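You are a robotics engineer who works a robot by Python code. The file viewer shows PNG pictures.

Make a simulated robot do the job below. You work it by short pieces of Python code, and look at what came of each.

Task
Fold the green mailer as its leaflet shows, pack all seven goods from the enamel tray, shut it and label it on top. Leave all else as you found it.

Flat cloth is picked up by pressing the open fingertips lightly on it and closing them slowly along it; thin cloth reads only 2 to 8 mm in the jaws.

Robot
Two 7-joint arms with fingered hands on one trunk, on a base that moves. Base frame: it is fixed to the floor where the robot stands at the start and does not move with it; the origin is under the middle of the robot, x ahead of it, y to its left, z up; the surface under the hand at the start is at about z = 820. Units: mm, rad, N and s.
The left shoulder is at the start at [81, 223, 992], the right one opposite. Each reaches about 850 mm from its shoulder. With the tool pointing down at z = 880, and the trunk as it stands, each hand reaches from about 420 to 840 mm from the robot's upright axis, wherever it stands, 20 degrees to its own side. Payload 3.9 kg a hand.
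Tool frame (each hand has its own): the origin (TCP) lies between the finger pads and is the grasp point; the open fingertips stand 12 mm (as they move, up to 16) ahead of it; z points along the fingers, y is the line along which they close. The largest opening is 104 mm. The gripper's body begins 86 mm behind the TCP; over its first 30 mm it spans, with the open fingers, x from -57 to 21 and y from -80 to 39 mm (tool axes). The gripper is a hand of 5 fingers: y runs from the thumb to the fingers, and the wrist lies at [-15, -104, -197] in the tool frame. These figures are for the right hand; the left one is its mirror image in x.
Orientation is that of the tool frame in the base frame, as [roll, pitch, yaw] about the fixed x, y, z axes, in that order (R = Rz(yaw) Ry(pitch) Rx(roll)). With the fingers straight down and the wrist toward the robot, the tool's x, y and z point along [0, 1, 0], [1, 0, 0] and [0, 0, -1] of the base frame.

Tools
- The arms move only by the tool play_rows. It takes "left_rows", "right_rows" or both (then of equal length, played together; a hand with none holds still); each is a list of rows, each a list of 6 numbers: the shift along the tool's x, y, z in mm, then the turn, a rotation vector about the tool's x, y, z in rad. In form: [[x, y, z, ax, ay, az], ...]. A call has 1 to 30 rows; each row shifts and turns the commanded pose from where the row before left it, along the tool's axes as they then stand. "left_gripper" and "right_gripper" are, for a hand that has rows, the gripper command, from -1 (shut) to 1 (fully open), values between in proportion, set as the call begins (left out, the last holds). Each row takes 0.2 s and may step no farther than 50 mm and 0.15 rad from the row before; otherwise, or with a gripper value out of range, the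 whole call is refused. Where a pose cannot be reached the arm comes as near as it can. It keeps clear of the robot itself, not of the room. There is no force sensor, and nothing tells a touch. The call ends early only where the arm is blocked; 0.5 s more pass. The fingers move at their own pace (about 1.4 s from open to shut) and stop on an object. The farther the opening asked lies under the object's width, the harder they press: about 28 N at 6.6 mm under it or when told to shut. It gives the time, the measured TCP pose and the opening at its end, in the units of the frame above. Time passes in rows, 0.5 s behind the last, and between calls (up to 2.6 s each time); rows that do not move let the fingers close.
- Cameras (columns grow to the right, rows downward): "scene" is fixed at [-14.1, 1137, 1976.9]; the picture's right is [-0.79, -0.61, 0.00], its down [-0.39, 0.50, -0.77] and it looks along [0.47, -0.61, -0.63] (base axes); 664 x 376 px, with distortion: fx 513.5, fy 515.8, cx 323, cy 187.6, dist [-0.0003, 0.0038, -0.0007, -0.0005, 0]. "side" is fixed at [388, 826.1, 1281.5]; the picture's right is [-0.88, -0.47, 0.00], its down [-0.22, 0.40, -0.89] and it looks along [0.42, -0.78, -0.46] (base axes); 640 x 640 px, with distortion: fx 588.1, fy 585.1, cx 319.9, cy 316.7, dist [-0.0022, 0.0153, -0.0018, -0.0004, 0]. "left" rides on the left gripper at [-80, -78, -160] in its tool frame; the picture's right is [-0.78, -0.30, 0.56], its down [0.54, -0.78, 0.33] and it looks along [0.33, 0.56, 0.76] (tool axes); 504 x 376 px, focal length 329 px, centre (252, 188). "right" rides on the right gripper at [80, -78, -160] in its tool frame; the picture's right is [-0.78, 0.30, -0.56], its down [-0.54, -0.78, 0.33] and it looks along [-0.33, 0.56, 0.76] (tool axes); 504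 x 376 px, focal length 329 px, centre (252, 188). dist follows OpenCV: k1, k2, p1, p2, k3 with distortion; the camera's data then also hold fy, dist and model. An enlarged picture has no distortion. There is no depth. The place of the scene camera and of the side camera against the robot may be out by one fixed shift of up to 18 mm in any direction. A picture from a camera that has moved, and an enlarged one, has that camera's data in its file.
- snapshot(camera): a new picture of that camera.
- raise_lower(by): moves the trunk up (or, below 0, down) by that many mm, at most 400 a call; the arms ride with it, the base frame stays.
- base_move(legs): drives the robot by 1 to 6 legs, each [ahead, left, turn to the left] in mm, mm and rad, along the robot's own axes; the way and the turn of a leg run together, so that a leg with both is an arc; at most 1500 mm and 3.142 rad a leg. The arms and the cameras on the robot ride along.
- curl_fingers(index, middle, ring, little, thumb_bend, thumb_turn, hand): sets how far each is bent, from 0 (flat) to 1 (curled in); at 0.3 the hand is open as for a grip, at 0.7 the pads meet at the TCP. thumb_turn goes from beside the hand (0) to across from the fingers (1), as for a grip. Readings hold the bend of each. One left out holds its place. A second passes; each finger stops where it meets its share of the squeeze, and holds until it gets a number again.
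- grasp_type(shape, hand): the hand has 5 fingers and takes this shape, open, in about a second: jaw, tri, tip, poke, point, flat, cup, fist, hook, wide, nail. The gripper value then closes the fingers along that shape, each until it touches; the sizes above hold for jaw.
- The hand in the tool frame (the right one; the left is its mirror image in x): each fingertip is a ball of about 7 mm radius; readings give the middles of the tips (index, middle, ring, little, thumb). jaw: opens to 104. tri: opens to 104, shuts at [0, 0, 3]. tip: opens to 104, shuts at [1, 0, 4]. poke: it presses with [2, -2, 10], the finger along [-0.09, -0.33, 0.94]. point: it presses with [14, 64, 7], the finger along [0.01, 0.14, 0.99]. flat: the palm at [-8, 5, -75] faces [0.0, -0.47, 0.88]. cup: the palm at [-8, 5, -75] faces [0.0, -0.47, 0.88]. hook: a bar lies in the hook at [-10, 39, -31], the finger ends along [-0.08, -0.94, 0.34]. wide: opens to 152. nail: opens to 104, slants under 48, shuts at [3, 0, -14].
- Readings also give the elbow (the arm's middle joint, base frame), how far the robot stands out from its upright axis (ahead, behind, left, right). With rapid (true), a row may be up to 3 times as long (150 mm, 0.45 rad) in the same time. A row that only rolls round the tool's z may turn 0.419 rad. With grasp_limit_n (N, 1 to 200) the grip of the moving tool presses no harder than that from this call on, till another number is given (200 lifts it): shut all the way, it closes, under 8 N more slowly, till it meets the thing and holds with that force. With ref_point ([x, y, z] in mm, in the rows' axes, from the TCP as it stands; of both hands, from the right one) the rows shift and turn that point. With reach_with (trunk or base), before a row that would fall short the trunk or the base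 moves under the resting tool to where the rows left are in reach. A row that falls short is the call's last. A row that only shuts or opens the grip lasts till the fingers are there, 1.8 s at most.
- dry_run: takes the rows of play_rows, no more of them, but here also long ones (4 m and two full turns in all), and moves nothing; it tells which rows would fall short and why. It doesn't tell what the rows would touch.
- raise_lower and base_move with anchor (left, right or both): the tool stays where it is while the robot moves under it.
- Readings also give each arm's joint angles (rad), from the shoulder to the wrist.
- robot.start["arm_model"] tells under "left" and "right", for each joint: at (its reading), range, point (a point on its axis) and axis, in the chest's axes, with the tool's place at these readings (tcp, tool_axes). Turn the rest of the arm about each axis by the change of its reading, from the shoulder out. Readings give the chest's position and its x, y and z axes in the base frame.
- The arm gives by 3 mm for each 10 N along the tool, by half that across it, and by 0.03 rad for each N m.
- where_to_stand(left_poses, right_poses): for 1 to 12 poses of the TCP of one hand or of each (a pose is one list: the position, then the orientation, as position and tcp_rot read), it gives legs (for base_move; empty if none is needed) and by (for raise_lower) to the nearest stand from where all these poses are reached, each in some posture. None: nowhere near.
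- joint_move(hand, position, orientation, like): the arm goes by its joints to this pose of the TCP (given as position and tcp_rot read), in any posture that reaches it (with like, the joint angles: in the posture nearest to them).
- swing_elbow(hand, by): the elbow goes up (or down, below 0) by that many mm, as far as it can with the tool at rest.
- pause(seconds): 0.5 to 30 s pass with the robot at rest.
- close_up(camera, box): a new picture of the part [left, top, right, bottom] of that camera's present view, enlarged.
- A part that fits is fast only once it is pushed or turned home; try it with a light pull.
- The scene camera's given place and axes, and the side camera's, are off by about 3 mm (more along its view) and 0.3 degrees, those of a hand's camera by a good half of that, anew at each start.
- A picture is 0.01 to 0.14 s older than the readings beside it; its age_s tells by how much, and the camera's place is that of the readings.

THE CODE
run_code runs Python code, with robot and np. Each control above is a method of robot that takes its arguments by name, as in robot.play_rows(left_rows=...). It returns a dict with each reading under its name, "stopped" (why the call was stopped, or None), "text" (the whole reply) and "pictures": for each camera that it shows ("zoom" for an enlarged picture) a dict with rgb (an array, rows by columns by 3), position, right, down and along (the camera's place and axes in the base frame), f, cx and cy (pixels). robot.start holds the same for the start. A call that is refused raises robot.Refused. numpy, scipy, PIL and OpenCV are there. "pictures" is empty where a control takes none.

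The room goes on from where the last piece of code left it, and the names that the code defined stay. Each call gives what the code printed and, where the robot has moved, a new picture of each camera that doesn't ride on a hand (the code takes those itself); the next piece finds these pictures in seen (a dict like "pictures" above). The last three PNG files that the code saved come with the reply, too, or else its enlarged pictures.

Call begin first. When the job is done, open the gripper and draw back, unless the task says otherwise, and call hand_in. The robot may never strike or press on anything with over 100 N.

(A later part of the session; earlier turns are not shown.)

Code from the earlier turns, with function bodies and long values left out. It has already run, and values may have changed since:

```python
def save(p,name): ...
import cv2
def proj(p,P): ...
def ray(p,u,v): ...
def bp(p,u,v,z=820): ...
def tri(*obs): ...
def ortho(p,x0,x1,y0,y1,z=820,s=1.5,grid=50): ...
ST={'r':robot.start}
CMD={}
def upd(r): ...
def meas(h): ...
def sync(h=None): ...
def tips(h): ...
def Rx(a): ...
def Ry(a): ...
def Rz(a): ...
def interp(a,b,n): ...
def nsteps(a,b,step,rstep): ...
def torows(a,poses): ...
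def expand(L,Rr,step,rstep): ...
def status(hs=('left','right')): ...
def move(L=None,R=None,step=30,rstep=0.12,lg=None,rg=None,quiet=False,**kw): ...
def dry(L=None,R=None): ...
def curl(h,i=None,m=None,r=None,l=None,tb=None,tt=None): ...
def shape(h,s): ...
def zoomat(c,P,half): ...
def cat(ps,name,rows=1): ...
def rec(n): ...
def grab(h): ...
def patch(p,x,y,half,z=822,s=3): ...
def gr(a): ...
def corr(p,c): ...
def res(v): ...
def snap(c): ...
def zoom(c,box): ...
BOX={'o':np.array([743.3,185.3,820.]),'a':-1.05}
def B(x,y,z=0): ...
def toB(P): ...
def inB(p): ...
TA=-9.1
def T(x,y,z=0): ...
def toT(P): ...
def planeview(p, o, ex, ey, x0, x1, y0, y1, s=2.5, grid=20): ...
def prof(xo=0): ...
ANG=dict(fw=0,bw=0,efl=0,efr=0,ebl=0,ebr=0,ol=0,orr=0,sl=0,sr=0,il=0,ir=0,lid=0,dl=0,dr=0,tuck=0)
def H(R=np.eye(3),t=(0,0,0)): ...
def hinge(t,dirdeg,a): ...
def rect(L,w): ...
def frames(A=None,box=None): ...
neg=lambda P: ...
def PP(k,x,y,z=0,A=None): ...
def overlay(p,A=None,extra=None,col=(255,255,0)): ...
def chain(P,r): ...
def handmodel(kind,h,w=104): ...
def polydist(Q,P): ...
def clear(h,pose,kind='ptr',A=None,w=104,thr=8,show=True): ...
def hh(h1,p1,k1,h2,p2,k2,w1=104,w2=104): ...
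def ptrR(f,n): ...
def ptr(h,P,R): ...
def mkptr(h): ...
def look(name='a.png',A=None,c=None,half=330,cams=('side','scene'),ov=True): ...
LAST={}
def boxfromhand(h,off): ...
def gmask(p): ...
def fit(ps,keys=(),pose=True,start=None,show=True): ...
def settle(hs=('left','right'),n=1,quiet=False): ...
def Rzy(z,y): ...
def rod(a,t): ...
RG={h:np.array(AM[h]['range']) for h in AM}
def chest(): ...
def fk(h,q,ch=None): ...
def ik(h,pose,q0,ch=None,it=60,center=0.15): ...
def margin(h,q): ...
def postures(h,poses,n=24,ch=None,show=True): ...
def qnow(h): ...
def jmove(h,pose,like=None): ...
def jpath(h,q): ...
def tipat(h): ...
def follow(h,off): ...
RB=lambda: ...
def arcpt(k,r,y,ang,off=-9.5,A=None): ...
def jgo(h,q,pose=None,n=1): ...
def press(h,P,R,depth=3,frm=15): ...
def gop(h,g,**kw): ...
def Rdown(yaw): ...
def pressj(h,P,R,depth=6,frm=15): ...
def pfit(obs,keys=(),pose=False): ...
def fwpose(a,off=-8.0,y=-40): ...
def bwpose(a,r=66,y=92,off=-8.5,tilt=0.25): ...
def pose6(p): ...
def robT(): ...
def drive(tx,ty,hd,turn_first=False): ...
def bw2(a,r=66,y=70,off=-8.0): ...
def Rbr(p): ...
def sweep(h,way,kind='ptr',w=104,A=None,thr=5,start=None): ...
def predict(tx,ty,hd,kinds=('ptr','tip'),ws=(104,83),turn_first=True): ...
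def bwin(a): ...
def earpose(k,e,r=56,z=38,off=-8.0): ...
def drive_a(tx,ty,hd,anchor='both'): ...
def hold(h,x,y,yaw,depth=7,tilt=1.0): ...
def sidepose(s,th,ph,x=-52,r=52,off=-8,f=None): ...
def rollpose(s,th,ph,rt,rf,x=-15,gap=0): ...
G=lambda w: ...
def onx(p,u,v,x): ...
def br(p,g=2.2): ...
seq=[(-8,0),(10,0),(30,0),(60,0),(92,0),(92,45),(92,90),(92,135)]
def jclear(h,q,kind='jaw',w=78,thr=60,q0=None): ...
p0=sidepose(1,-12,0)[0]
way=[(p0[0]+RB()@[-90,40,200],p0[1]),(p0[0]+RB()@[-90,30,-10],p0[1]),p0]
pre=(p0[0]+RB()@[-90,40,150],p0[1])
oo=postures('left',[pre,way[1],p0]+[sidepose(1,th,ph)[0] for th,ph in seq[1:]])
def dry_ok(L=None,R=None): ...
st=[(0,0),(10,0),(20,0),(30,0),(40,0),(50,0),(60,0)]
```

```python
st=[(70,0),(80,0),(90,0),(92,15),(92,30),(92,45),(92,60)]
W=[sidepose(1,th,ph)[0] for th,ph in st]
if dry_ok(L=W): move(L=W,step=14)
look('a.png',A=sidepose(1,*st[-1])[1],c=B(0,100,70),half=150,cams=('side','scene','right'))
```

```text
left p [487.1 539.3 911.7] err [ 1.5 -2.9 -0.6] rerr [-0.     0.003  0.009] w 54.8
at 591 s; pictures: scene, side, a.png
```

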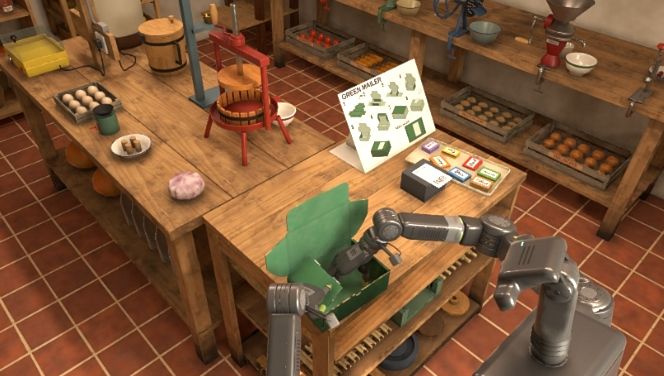

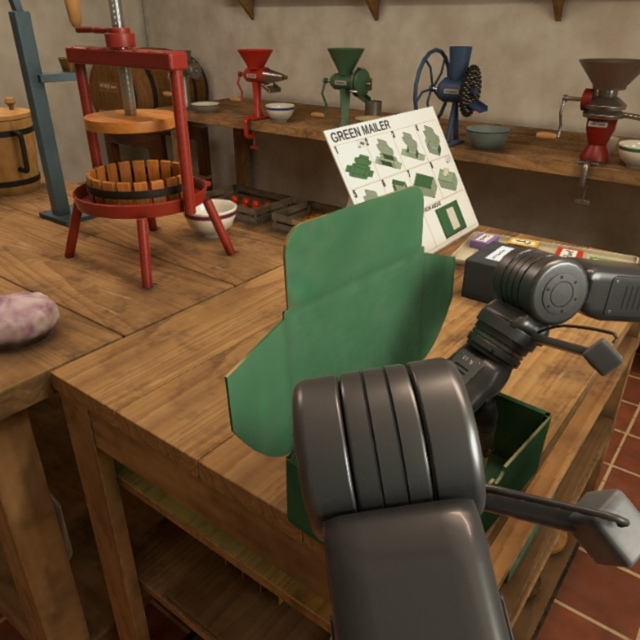

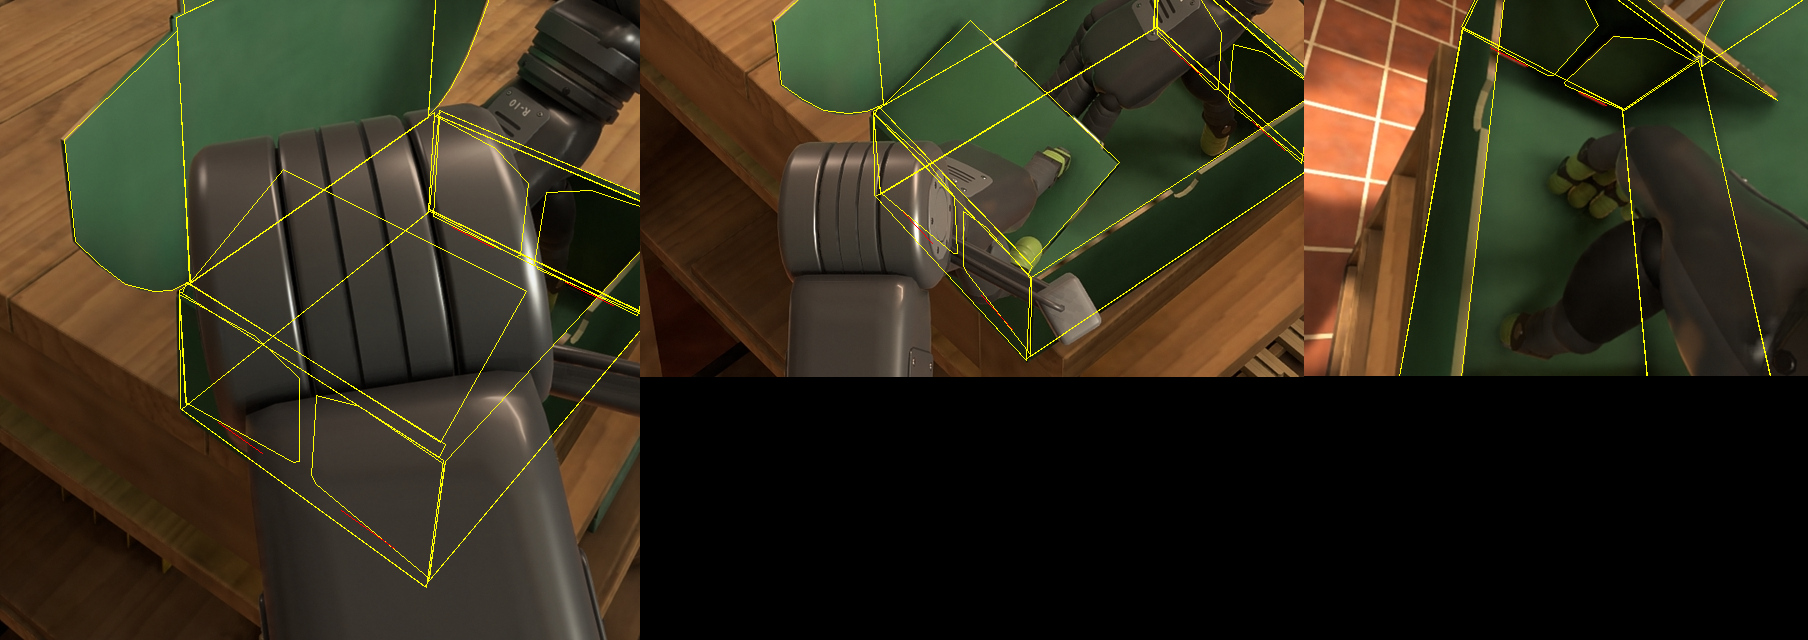

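```python
st=[(92,75),(92,90),(92,105),(92,120),(92,135),(92,145)]
for th,ph in st:
    p,A=sidepose(1,th,ph);clear('left',p,'ptr',A,thr=6)
st=st[:5]
W=[sidepose(1,th,ph)[0] for th,ph in st]
if dry_ok(L=W): move(L=W,step=12)
look('a.png',A=sidepose(1,*st[-1])[1],c=B(0,100,70),half=150,cams=('scene','right'))
```

```text
left [(0, 'index', 'il')]
    left [(0, 'index', 'il')]
    left [(0, 'index', 'il')]
    left [(0, 'index', 'il')]
    left [(0, 'index', 'il'), (2, 'thumb', 'fw'), (2, 'thumb', 'ol'), (3, 'thumb', 'sl'), (3, 'thumb', 'efl'), (5, 'thumb', 'il')]
    left [(0, 'index', 'il'), (0, 'thumb', 'ol'), (0, 'thumb', 'fw'), (1, 'thumb', 'efl'), (3, 'thumb', 'sl')]
left p [473.7 532.2 903.7] err [-1.  -5.   3.2] rerr [-0.011  0.002 -0.003] w 47.4
at 594 s; pictures: scene, side, a.png
```

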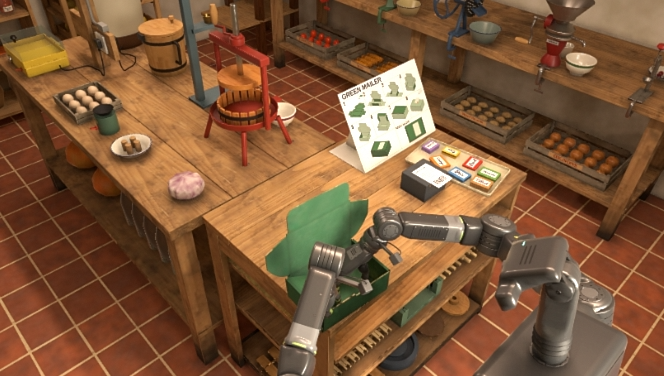

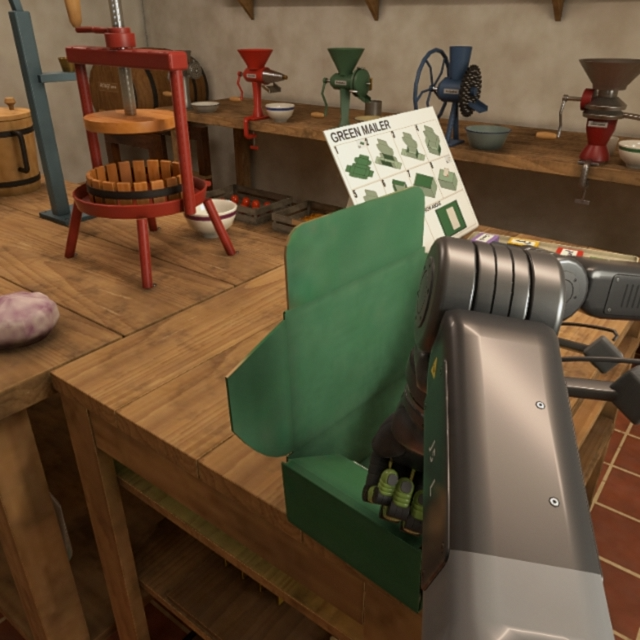

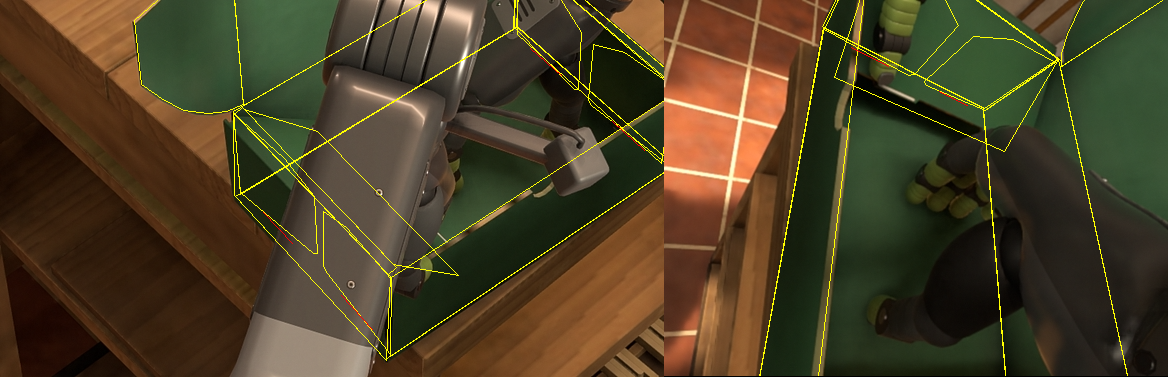

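```python
st=[(92,110),(92,85),(90,60),(80,55),(65,50)]
W=[sidepose(1,th,ph)[0] for th,ph in st]
W.append((W[-1][0]+RB()@[-60,90,60],W[-1][1]))
if dry_ok(L=W): move(L=W,step=20)
ANG.update(ol=65,sl=41,il=41)
look('a.png',c=B(0,100,70),half=150,cams=('side','scene'))
```

```text
left p [466.8 693.2 955.5] err [-1.4 -1.8  1.8] rerr [-0.001  0.004  0.006] w 51.6
at 598 s; pictures: scene, side, a.png
```

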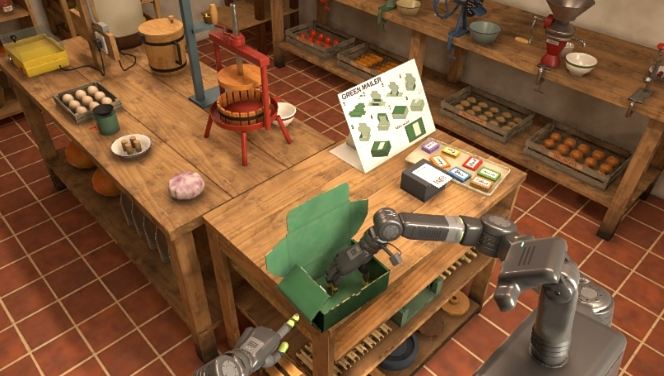

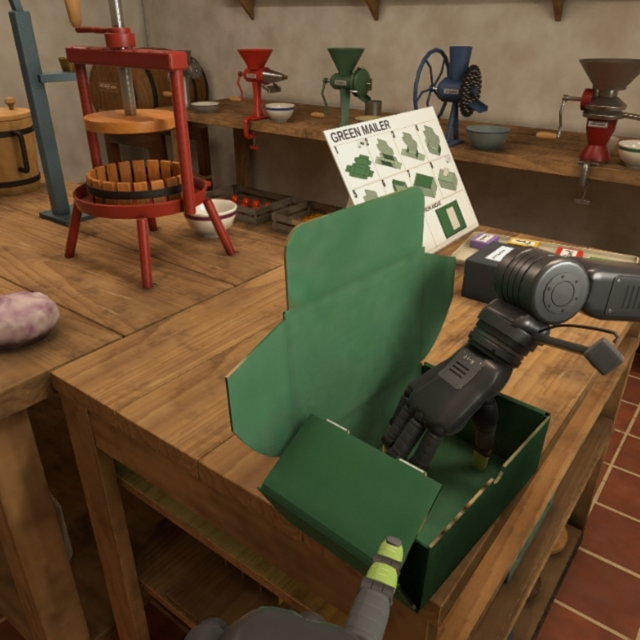

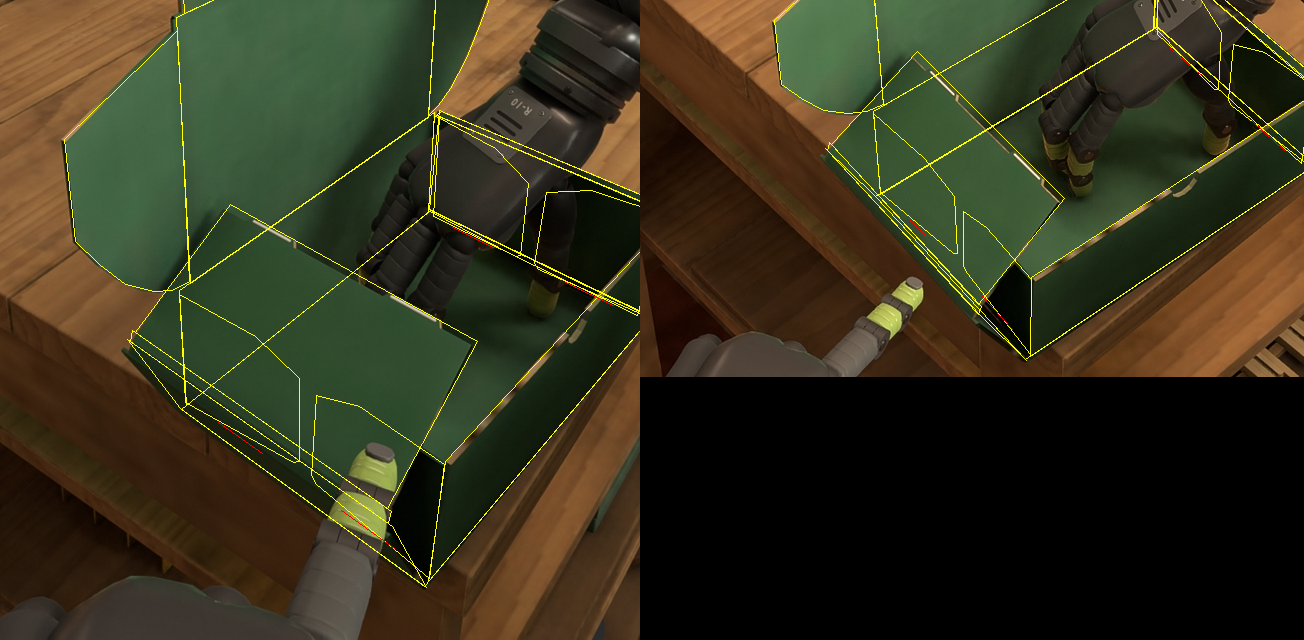

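```python
ANG.update(ol=62,sl=41,il=41)
shape('left','jaw');gop('left',1);upd(robot.pause(seconds=1));print(ST['r']['left_bend'])
RS=[(62,83,58,52,12),(80,85,58,52,2),(91,92,58,50,0),(91,110,52,50,0),(91,130,45,52,0),(91,150,34,54,0)]
RP=[rollpose(1,*r[:4],gap=r[4]) for r in RS]
p1,w1,A1=RP[0]
pre=(p1[0]-70*p1[1][:,2],p1[1])
print([round(r[1]) for r in RP])
sweep('left',[pre,p1],'jaw',w1+6,thr=8)
for p,w,A in RP: clear('left',p,'jaw',A,w,thr=5);print(hh('right',CMD['right'],'jaw','left',p,'jaw',78,w))
ok=dry_ok(L=[pre]+[r[0] for r in RP]);print(ok)
if ok:
    move(L=[pre],lg=G(w1+6));settle('left');move(L=[p1],step=15);settle('left')
    look('a.png',c=B(0,100,70),half=150,cams=('scene','left','right'))
```

```text
[0.3, 0.3, 0.3, 0.3, 0.34, 0.97]
[76, 63, 57, 53, 46, 35]
sweep left {}
    left []
111
    left [(2, 'fist', 'il'), (2, 'index', 'il'), (3, 'thumb', 'ol')]
67
    left [(0, 'fist', 'il'), (0, 'index', 'il'), (1, 'thumb', 'ol')]
43
    left [(0, 'fist', 'il'), (0, 'index', 'il'), (1, 'thumb', 'ol')]
35
    left [(0, 'fist', 'il'), (0, 'index', 'il'), (1, 'thumb', 'ol')]
31
    left [(0, 'fist', 'il'), (0, 'index', 'il'), (1, 'thumb', 'ol')]
33
True
left p [561.1 565.8 935.6] err [ 2.9 -3.9 -0.3] rerr [-0.004  0.005  0.003] w 81.0
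left p [555.6 570.2 936.3] err [-2.6  0.5  0.4] rerr [ 0.006 -0.008  0.006] w 81.0
left p [542.4 513.5 905.2] err [-0.5  4.1  1.5] rerr [ 0.003 -0.007  0.007] w 81.0
left p [542.3 508.9 903.5] err [-0.6 -0.5 -0.2] rerr [-0.003  0.002 -0.006] w 81.0
at 607 s; pictures: scene, side, a.png
```

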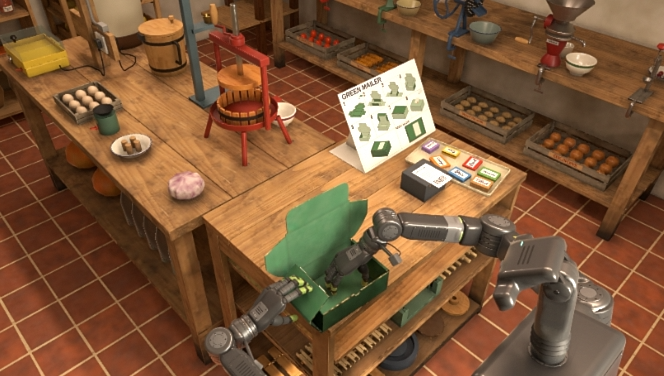

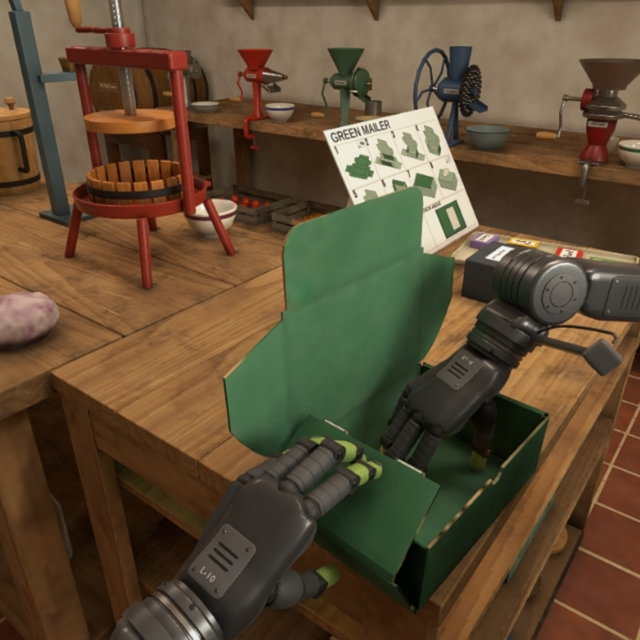

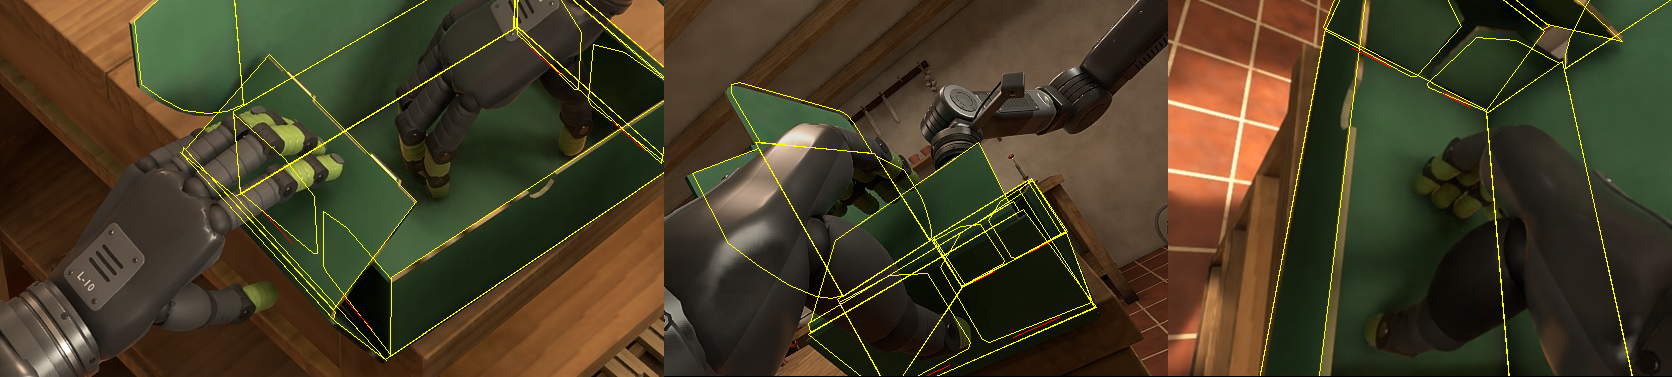

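```python
for p,w,A in RP[1:]:
    if not move(L=[p],lg=G(w),step=10,rstep=.07): break
    print(round(w),toB(tips('left')).round(1)[[0,1,2,4]].tolist())
look('a.png',A=RP[-1][2],c=B(0,100,50),half=150,cams=('scene','left','right'))
```

```text
left p [532.7 473.7 901.6] err [-1.8 -2.9 -2. ] rerr [ 0.003  0.004 -0.005] w 66.9
63 [[-21.5, 77.6, 103.7], [-5.1, 77.3, 103.8], [12.2, 78.1, 106.1], [-16.1, 139.2, 51.7]]
left p [529.4 458.5 896.5] err [-1.1 -1.9 -0.3] rerr [ 0.003  0.002 -0.003] w 63.8
57 [[-21.0, 56.2, 89.2], [-4.6, 56.8, 89.2], [12.7, 57.0, 91.7], [-15.5, 129.2, 56.0]]
left p [529.8 460.  886.7] err [-0.6 -0.1  1.1] rerr [0.001 0.004 0.   ] w 62.4
53 [[-20.9, 56.3, 74.0], [-4.5, 57.0, 74.2], [12.8, 56.8, 76.6], [-16.0, 130.0, 52.4]]
left p [528.7 459.5 870.6] err [-2.1 -2.4 -2.3] rerr [ 0.     0.004 -0.002] w 62.4
46 [[-21.4, 55.6, 52.8], [-5.1, 53.5, 51.2], [11.8, 54.9, 54.2], [-16.7, 132.4, 43.2]]
left p [529.1 467.1 855.5] err [-3.   0.1 -3.7] rerr [-0.002 -0.002  0.001] w 47.3
35 [[-23.5, 69.4, 33.2], [-7.2, 67.3, 33.1], [10.1, 72.3, 37.1], [-17.4, 130.3, 31.1]]
at 615 s; pictures: scene, side, a.png
```

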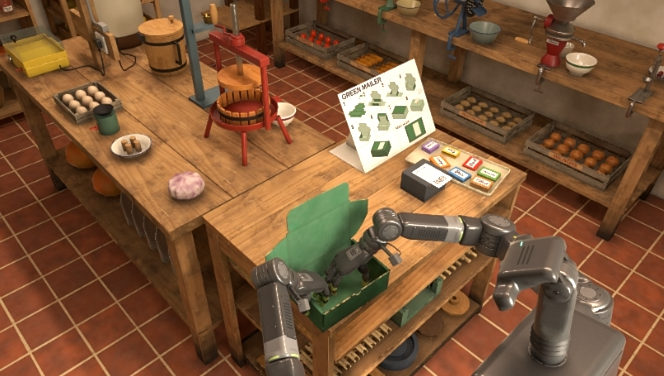

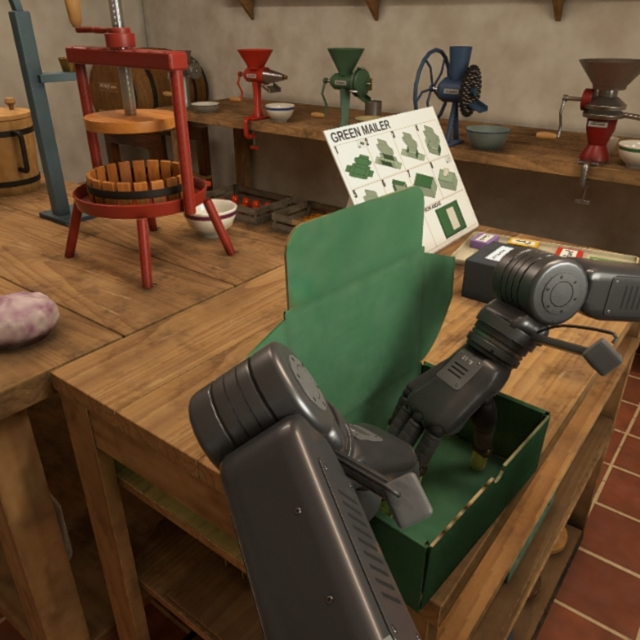

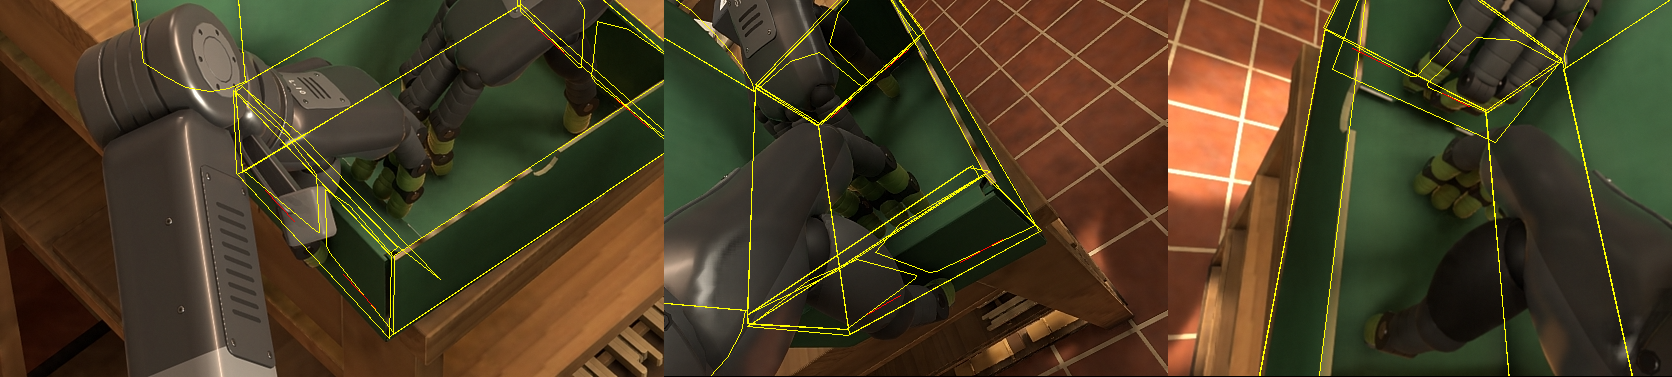

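```python
ANG.update(ol=89,sl=72,il=72)
fit([zoomat('side',B(0,0,80),260),zoomat('scene',B(0,0,60),200)])
p,w,A=rollpose(1,90,160,26,58)
move(L=[p],lg=G(w),step=5,rstep=.05);gop('left',G(w))
print(round(w),toB(tips('left')).round(1)[[0,1,2,4]].tolist(),ST['r']['left_gripper_width'])
look('a.png',A=A,c=B(0,100,50),half=150,cams=('scene','left','right'))
```

```text
box [522.5 362.3 820. ] -13.3 T [  80.7 -106.9    0. ] {}
left p [531.2 468.1 848.8] err [-1.  -0.5 -1.9] rerr [ 0.004  0.003 -0.004] w 29.8
29 [[-23.3, 84.1, 27.3], [-5.7, 83.6, 28.9], [11.2, 87.2, 30.9], [-17.7, 126.9, 26.7]] 28.1
at 617 s; pictures: scene, side, a.png
```

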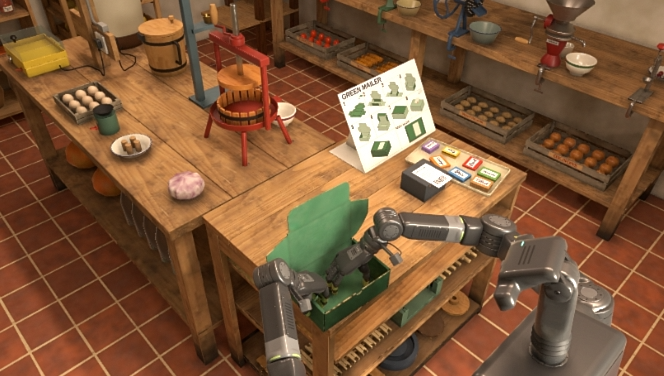

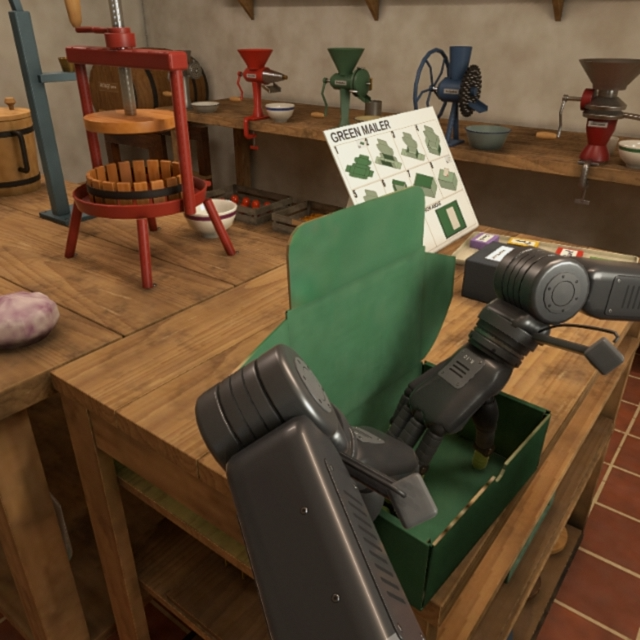

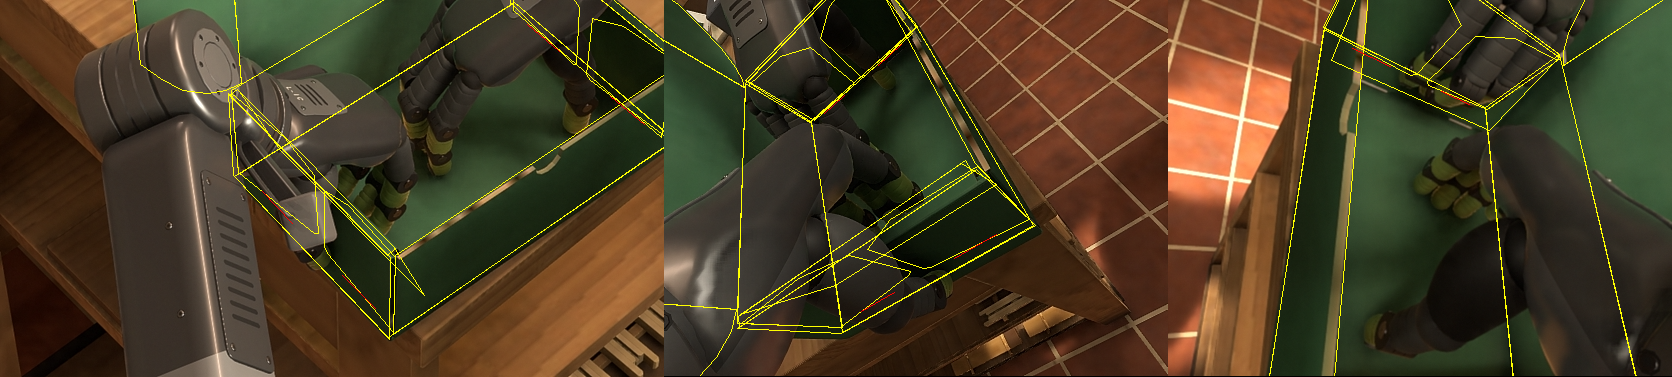

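```python
p0,Rl=CMD['left']
move(L=[(p0+RB()@[0,-2,-14],Rl)],step=5,lg=G(35))
print(toB(tips('left')).round(1)[[0,1,2,4]].tolist())
p0,Rl=CMD['left']
move(L=[(p0+RB()@[0,k,0],Rl) for k in (1,2,3,4,5,6,7)],lg=-1)
gop('left',-1)
print(toB(tips('left')).round(1)[[0,1,2,4]].tolist());status()
cat([br(zoom('right',[150,10,350,159])),snap('left')],'a.png')
```

```text
left p [530.3 463.8 834.8] err [-1.4 -2.9 -1.9] rerr [ 0.002  0.002 -0.005] w 35.4
[[-22.0, 77.0, 11.7], [-4.8, 76.4, 12.5], [12.2, 79.0, 15.3], [-15.4, 128.6, 11.0]]
left p [533.  473.6 832.7] err [-0.3  0.1 -4. ] rerr [ 0.001  0.006 -0.005] w 19.5
[[-21.7, 101.5, 11.0], [-4.5, 100.4, 11.3], [11.5, 98.5, 14.8], [-16.1, 120.6, 11.5]]
left p [533.1 473.6 832.8] err [-0.2  0.1 -3.9] rerr [ 0.004  0.004 -0.002] w 11.4
right p [505.8 338.8 833.9] err [4.1 1.7 7.1] rerr [ 0.018 -0.022 -0.004] w 77.7
at 621 s; pictures: scene, side, a.png
```

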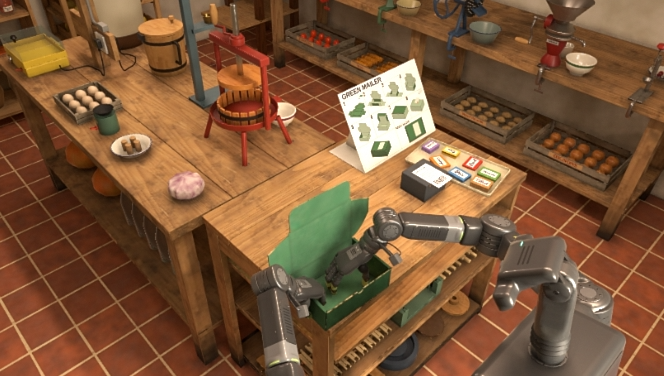

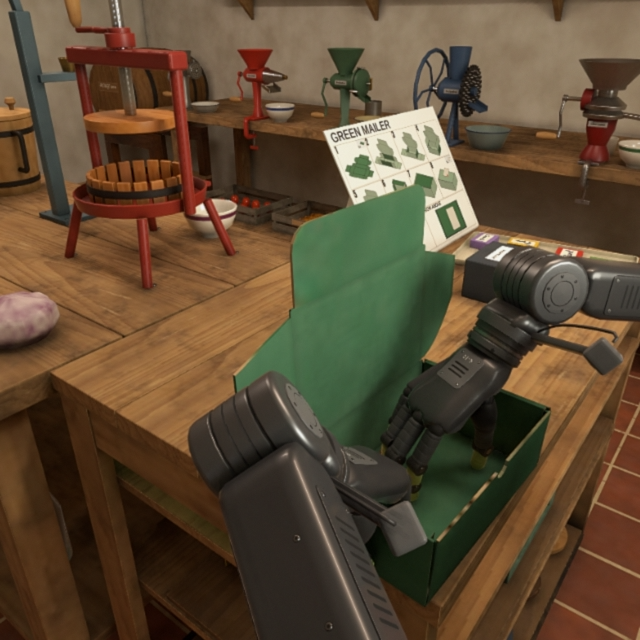

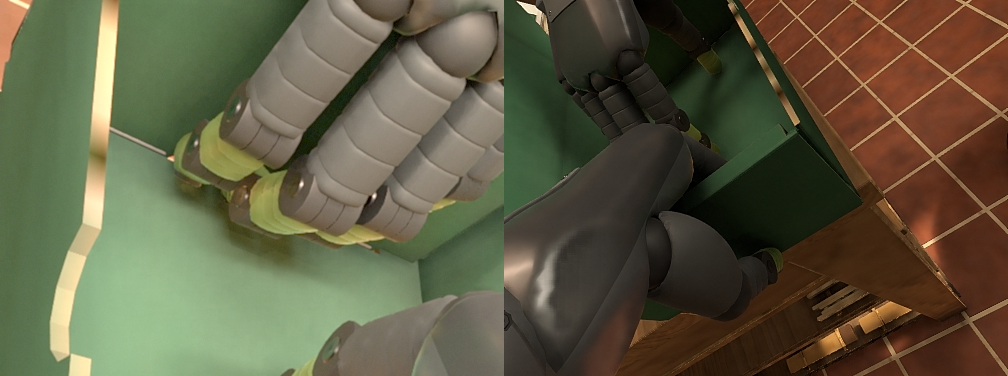

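```python
gop('left',G(40));upd(robot.pause(seconds=.5))
print(toB(tips('left')).round(1)[[0,1,2,4]].tolist())
p0,Rl=CMD['left'];PINCH_L=(p0.copy(),Rl.copy())
move(L=[(p0+[0,0,55],Rl)],step=15)
ANG.update(ol=90,sl=90,il=90,efl=90,ebl=90,efr=90,ebr=90)
cat([br(zoom('right',[150,10,350,159])),br(zoom('right',[180,35,260,95])),br(zoom('right',[260,75,340,135]))],'a.png')
```

```text
[[-22.5, 82.2, 11.3], [-6.2, 82.2, 9.6], [9.9, 81.6, 14.2], [-16.8, 137.6, 9.9]]
left p [531.9 472.4 890.1] err [-1.4 -1.1 -1.6] rerr [ 0.001  0.002 -0.006] w 40.3
at 625 s; pictures: scene, side, a.png
```

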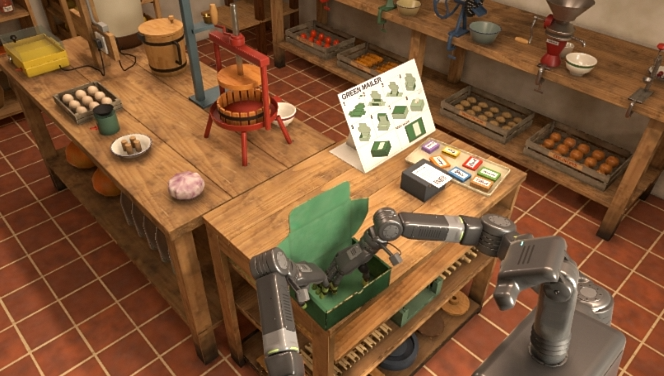

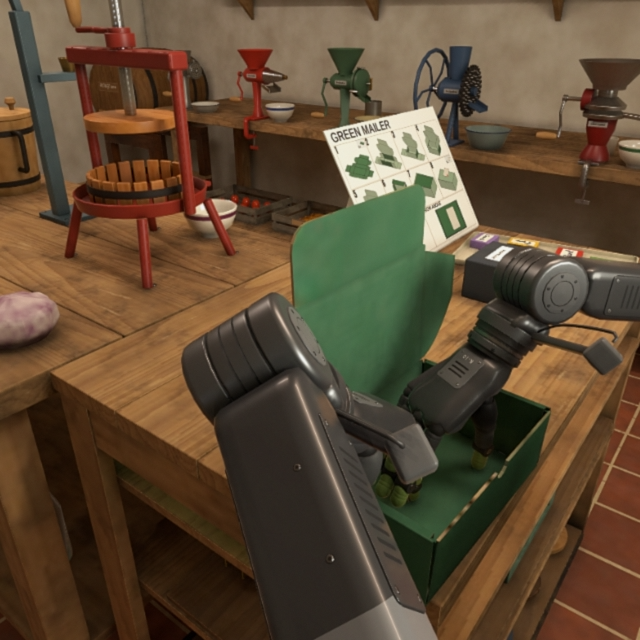

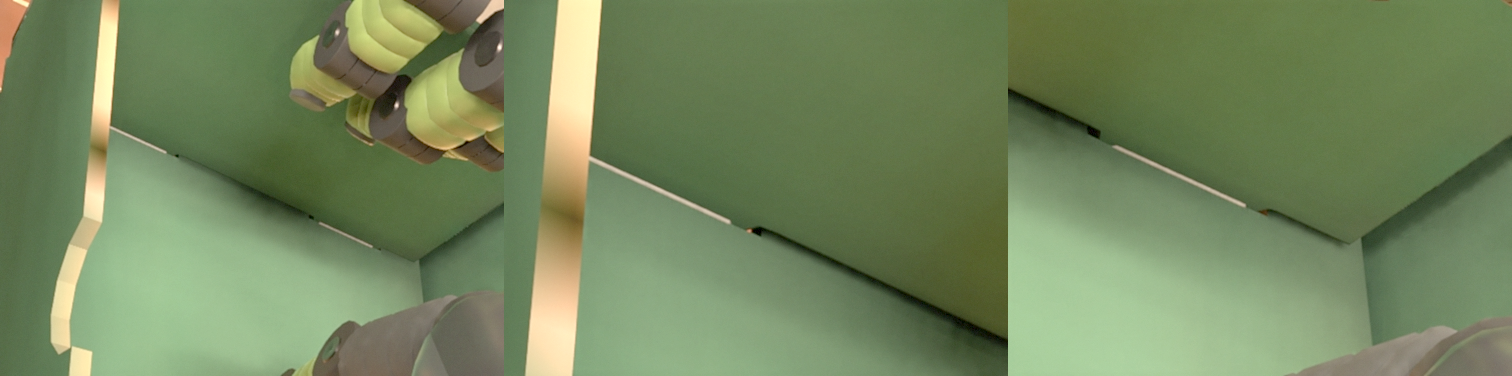

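```python
pr,Rr=CMD['right']
move(R=[(pr+[0,0,130],Rr)],step=20)
pr2=(T(-20,-430,200),Rdown(45))
sweep('right',[pr2],'jaw',78,thr=20)
if dry_ok(R=[pr2]): move(R=[pr2])
fit([zoomat('side',B(0,0,80),260),zoomat('scene',B(0,0,60),200)],keys=('lid',))
pl=(B(-15,115,38),Rdown(-90))
move(L=[(B(-15,115,70),Rdown(-90))]);settle('left');move(L=[pl],step=10)
gop('left',-1,grasp_limit_n=15);print(toB(tips('left')).round(1)[[0,1,2,4]].tolist())
tgt=(T(150,-250,0)+Rz(TA)@[-15,115,38],Rz(TA-BOX['a'])@pl[1])
print(dry_ok(L=[tgt]))
```

```text
right p [502.1 339.1 956.9] err [0.4 2.  0.1] rerr [ 0.002 -0.004  0.001] w 78.2
sweep right {}
right p [ 369.    59.8 1020.2] err [-2.9  0.6  0.2] rerr [ 0.     0.003 -0.   ] w 78.2
box [522.7 357.7 820. ] -12.7 T [  81.6 -111.4    0. ] {'lid': 0.3}
left p [530.6 470.8 889.3] err [-2.6 -2.4 -0.7] rerr [ 0.001 -0.    -0.008] w 40.3
left p [533.9 473.6 888.8] err [ 0.7  0.4 -1.2] rerr [0.004 0.001 0.001] w 40.3
left p [533.5 474.4 856.2] err [ 0.3  1.2 -1.8] rerr [0.004 0.001 0.001] w 40.3
[[-21.5, 108.6, 30.6], [-2.9, 104.7, 31.9], [12.6, 107.7, 36.0], [-14.4, 132.1, 33.7]]
True
at 634 s; pictures: scene, side, 793_zoom.png, 794_zoom.png
```

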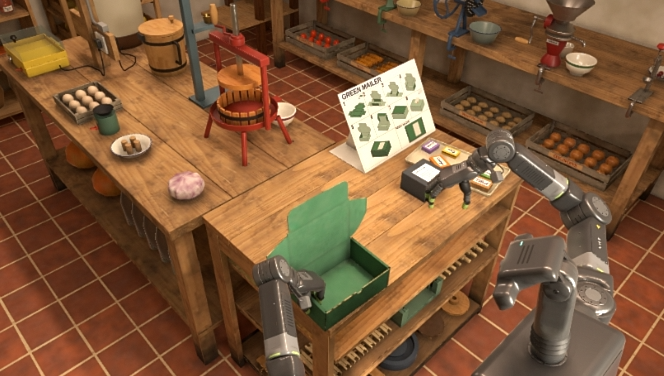

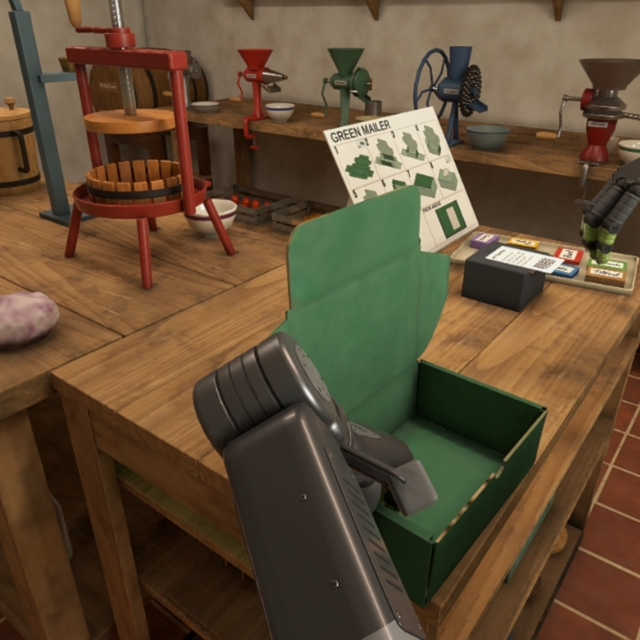

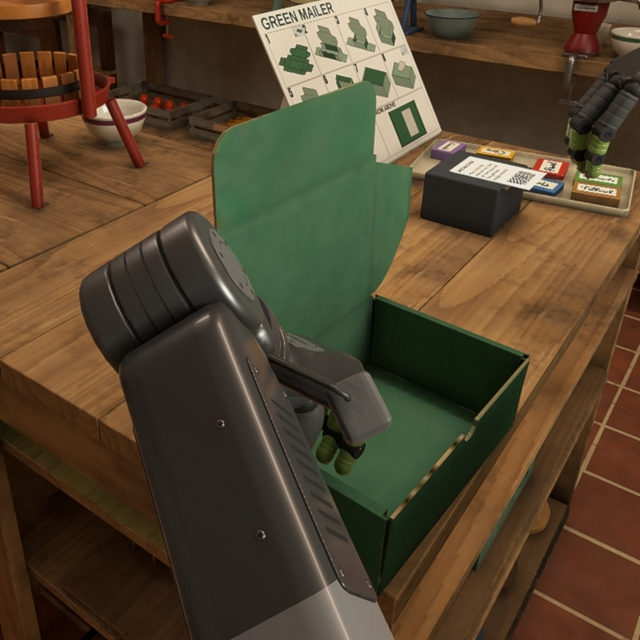

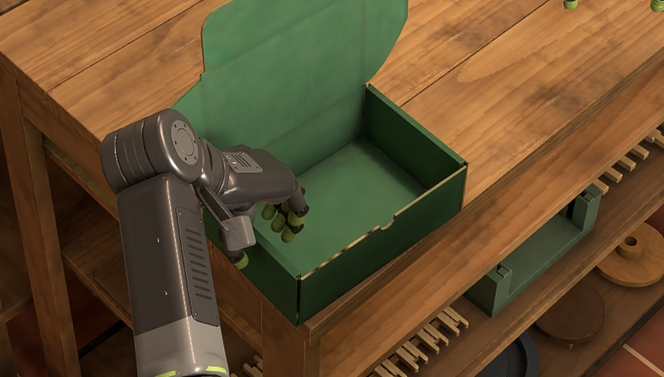

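```python
cat([zoom('scene',[345,85,445,142]),zoom('scene',[350,115,450,172]),zoom('side',[390,150,480,240])],'b.png')
move(L=[(tgt[0]+[0,0,1],tgt[1])],step=12,rstep=.03)
gop('left',G(45),grasp_limit_n=200)
BOX['o']=T(150,-250,0);BOX['a']=TA
p0,Rl=CMD['left'];move(L=[(p0+[0,0,100],Rl)],step=20)
pl2=(T(-40,60,190),Rdown(-45))
sweep('left',[pl2],'jaw',45,thr=15)
if dry_ok(L=[pl2]): move(L=[pl2])
look('a.png',c=B(0,0,100),half=240)
```

```text
left p [573.  327.4 855.4] err [ 1.4  1.5 -3.6] rerr [0.007 0.003 0.003] w 5.2
left p [574.3 326.3 956.3] err [ 2.7  0.4 -2.7] rerr [0.006 0.003 0.004] w 44.5
sweep left {}
left p [ 430.9  544.6 1007.4] err [ 1.2 -1.6 -2.6] rerr [ 0.001  0.001 -0.001] w 44.8
at 643 s; pictures: scene, side, b.png, a.png
```

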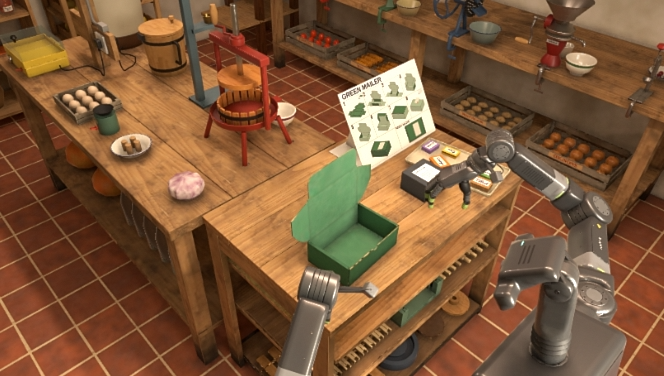

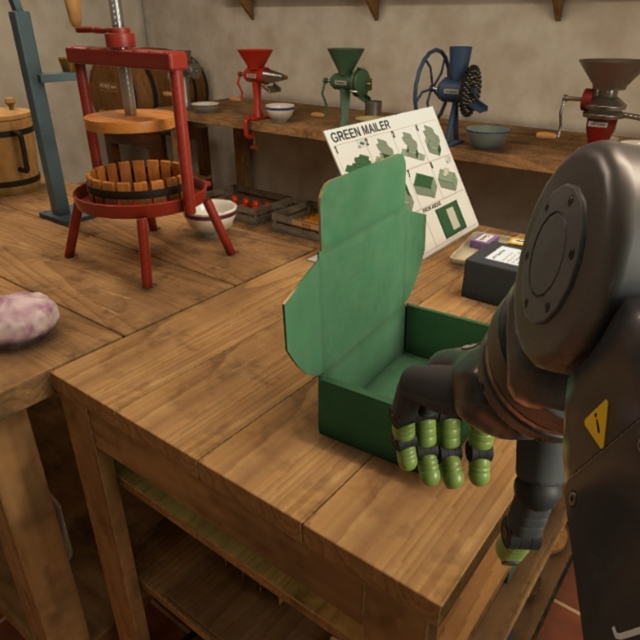

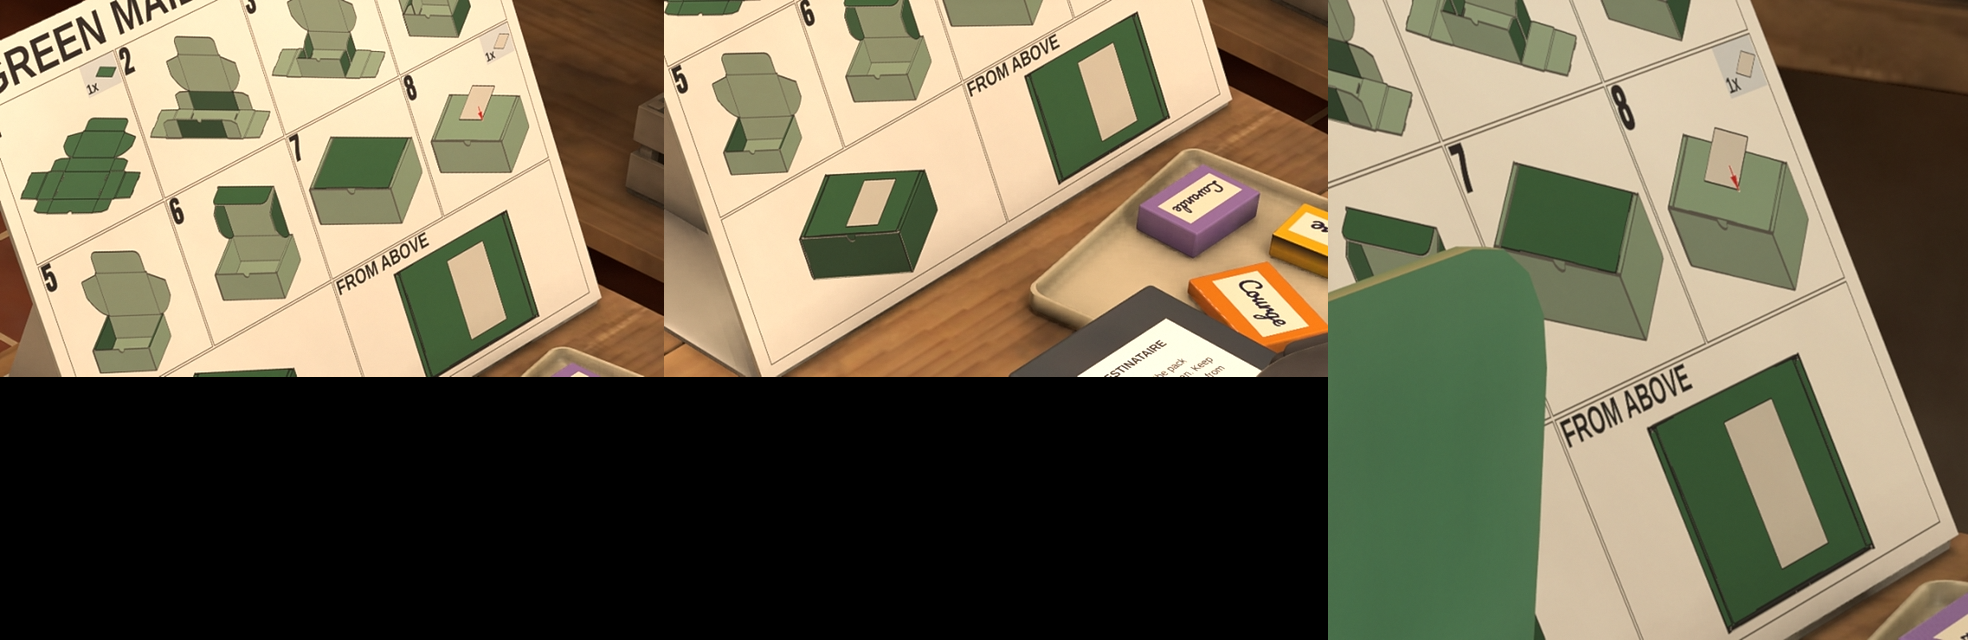

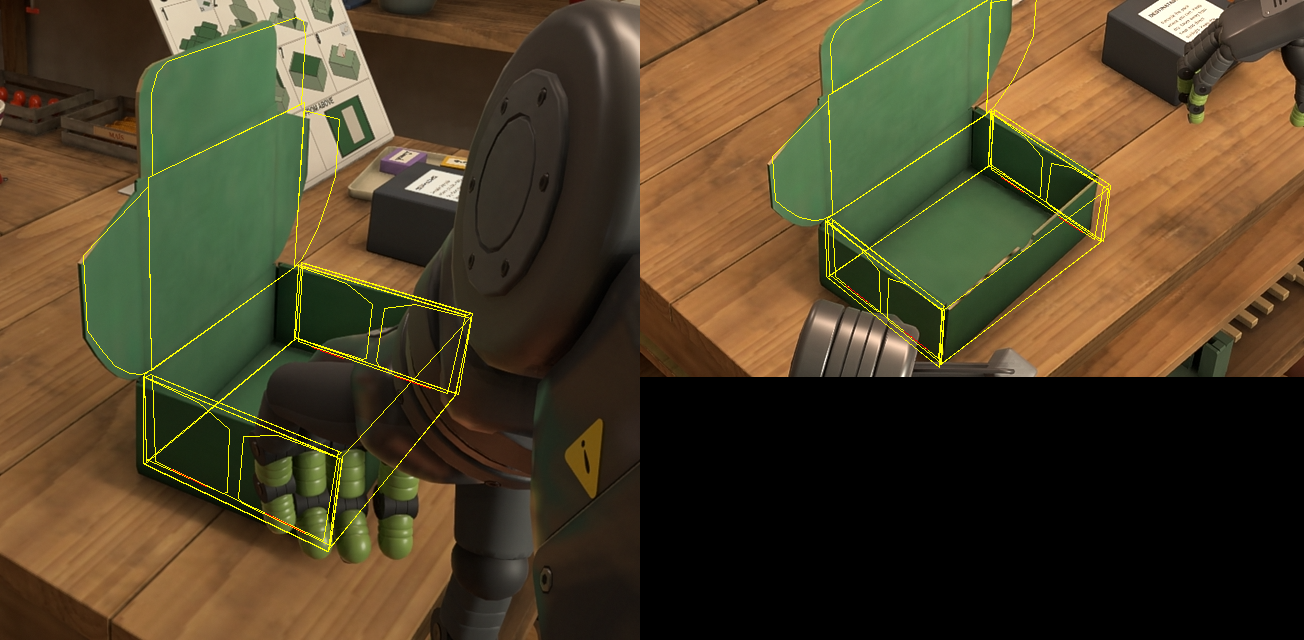

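```python
Hm=cv2.getPerspectiveTransform(np.float32([(1648,428),(1798,354),(1874,546),(1730,632)]),np.float32([(78.5,119.3),(78.5,-119.3),(-78.5,-119.3),(-78.5,119.3)]))
print(cv2.perspectiveTransform(np.float32([[(1725,423),(1772,399),(1828,542),(1781,569)]]),Hm).round(1))
fit([LAST['side'],LAST['scene']]);fit([LAST['side'],LAST['scene']],keys=('lid','tuck'))
cat([overlay(LAST['side']),overlay(LAST['scene'])],'a.png')
```

```text
[[[ 56.9  18. ]
  [ 57.  -58.1]
  [-57.9 -57. ]
  [-57.6  21.1]]]
box [578.7 212.4 820. ] -4.4 T [ 159.9 -246.     0. ] {}
box [577.9 212.  820. ] -4.3 T [ 159.2 -246.6    0. ] {'lid': -0.3, 'tuck': -0.0}
at 643 s; pictures: a.png
```

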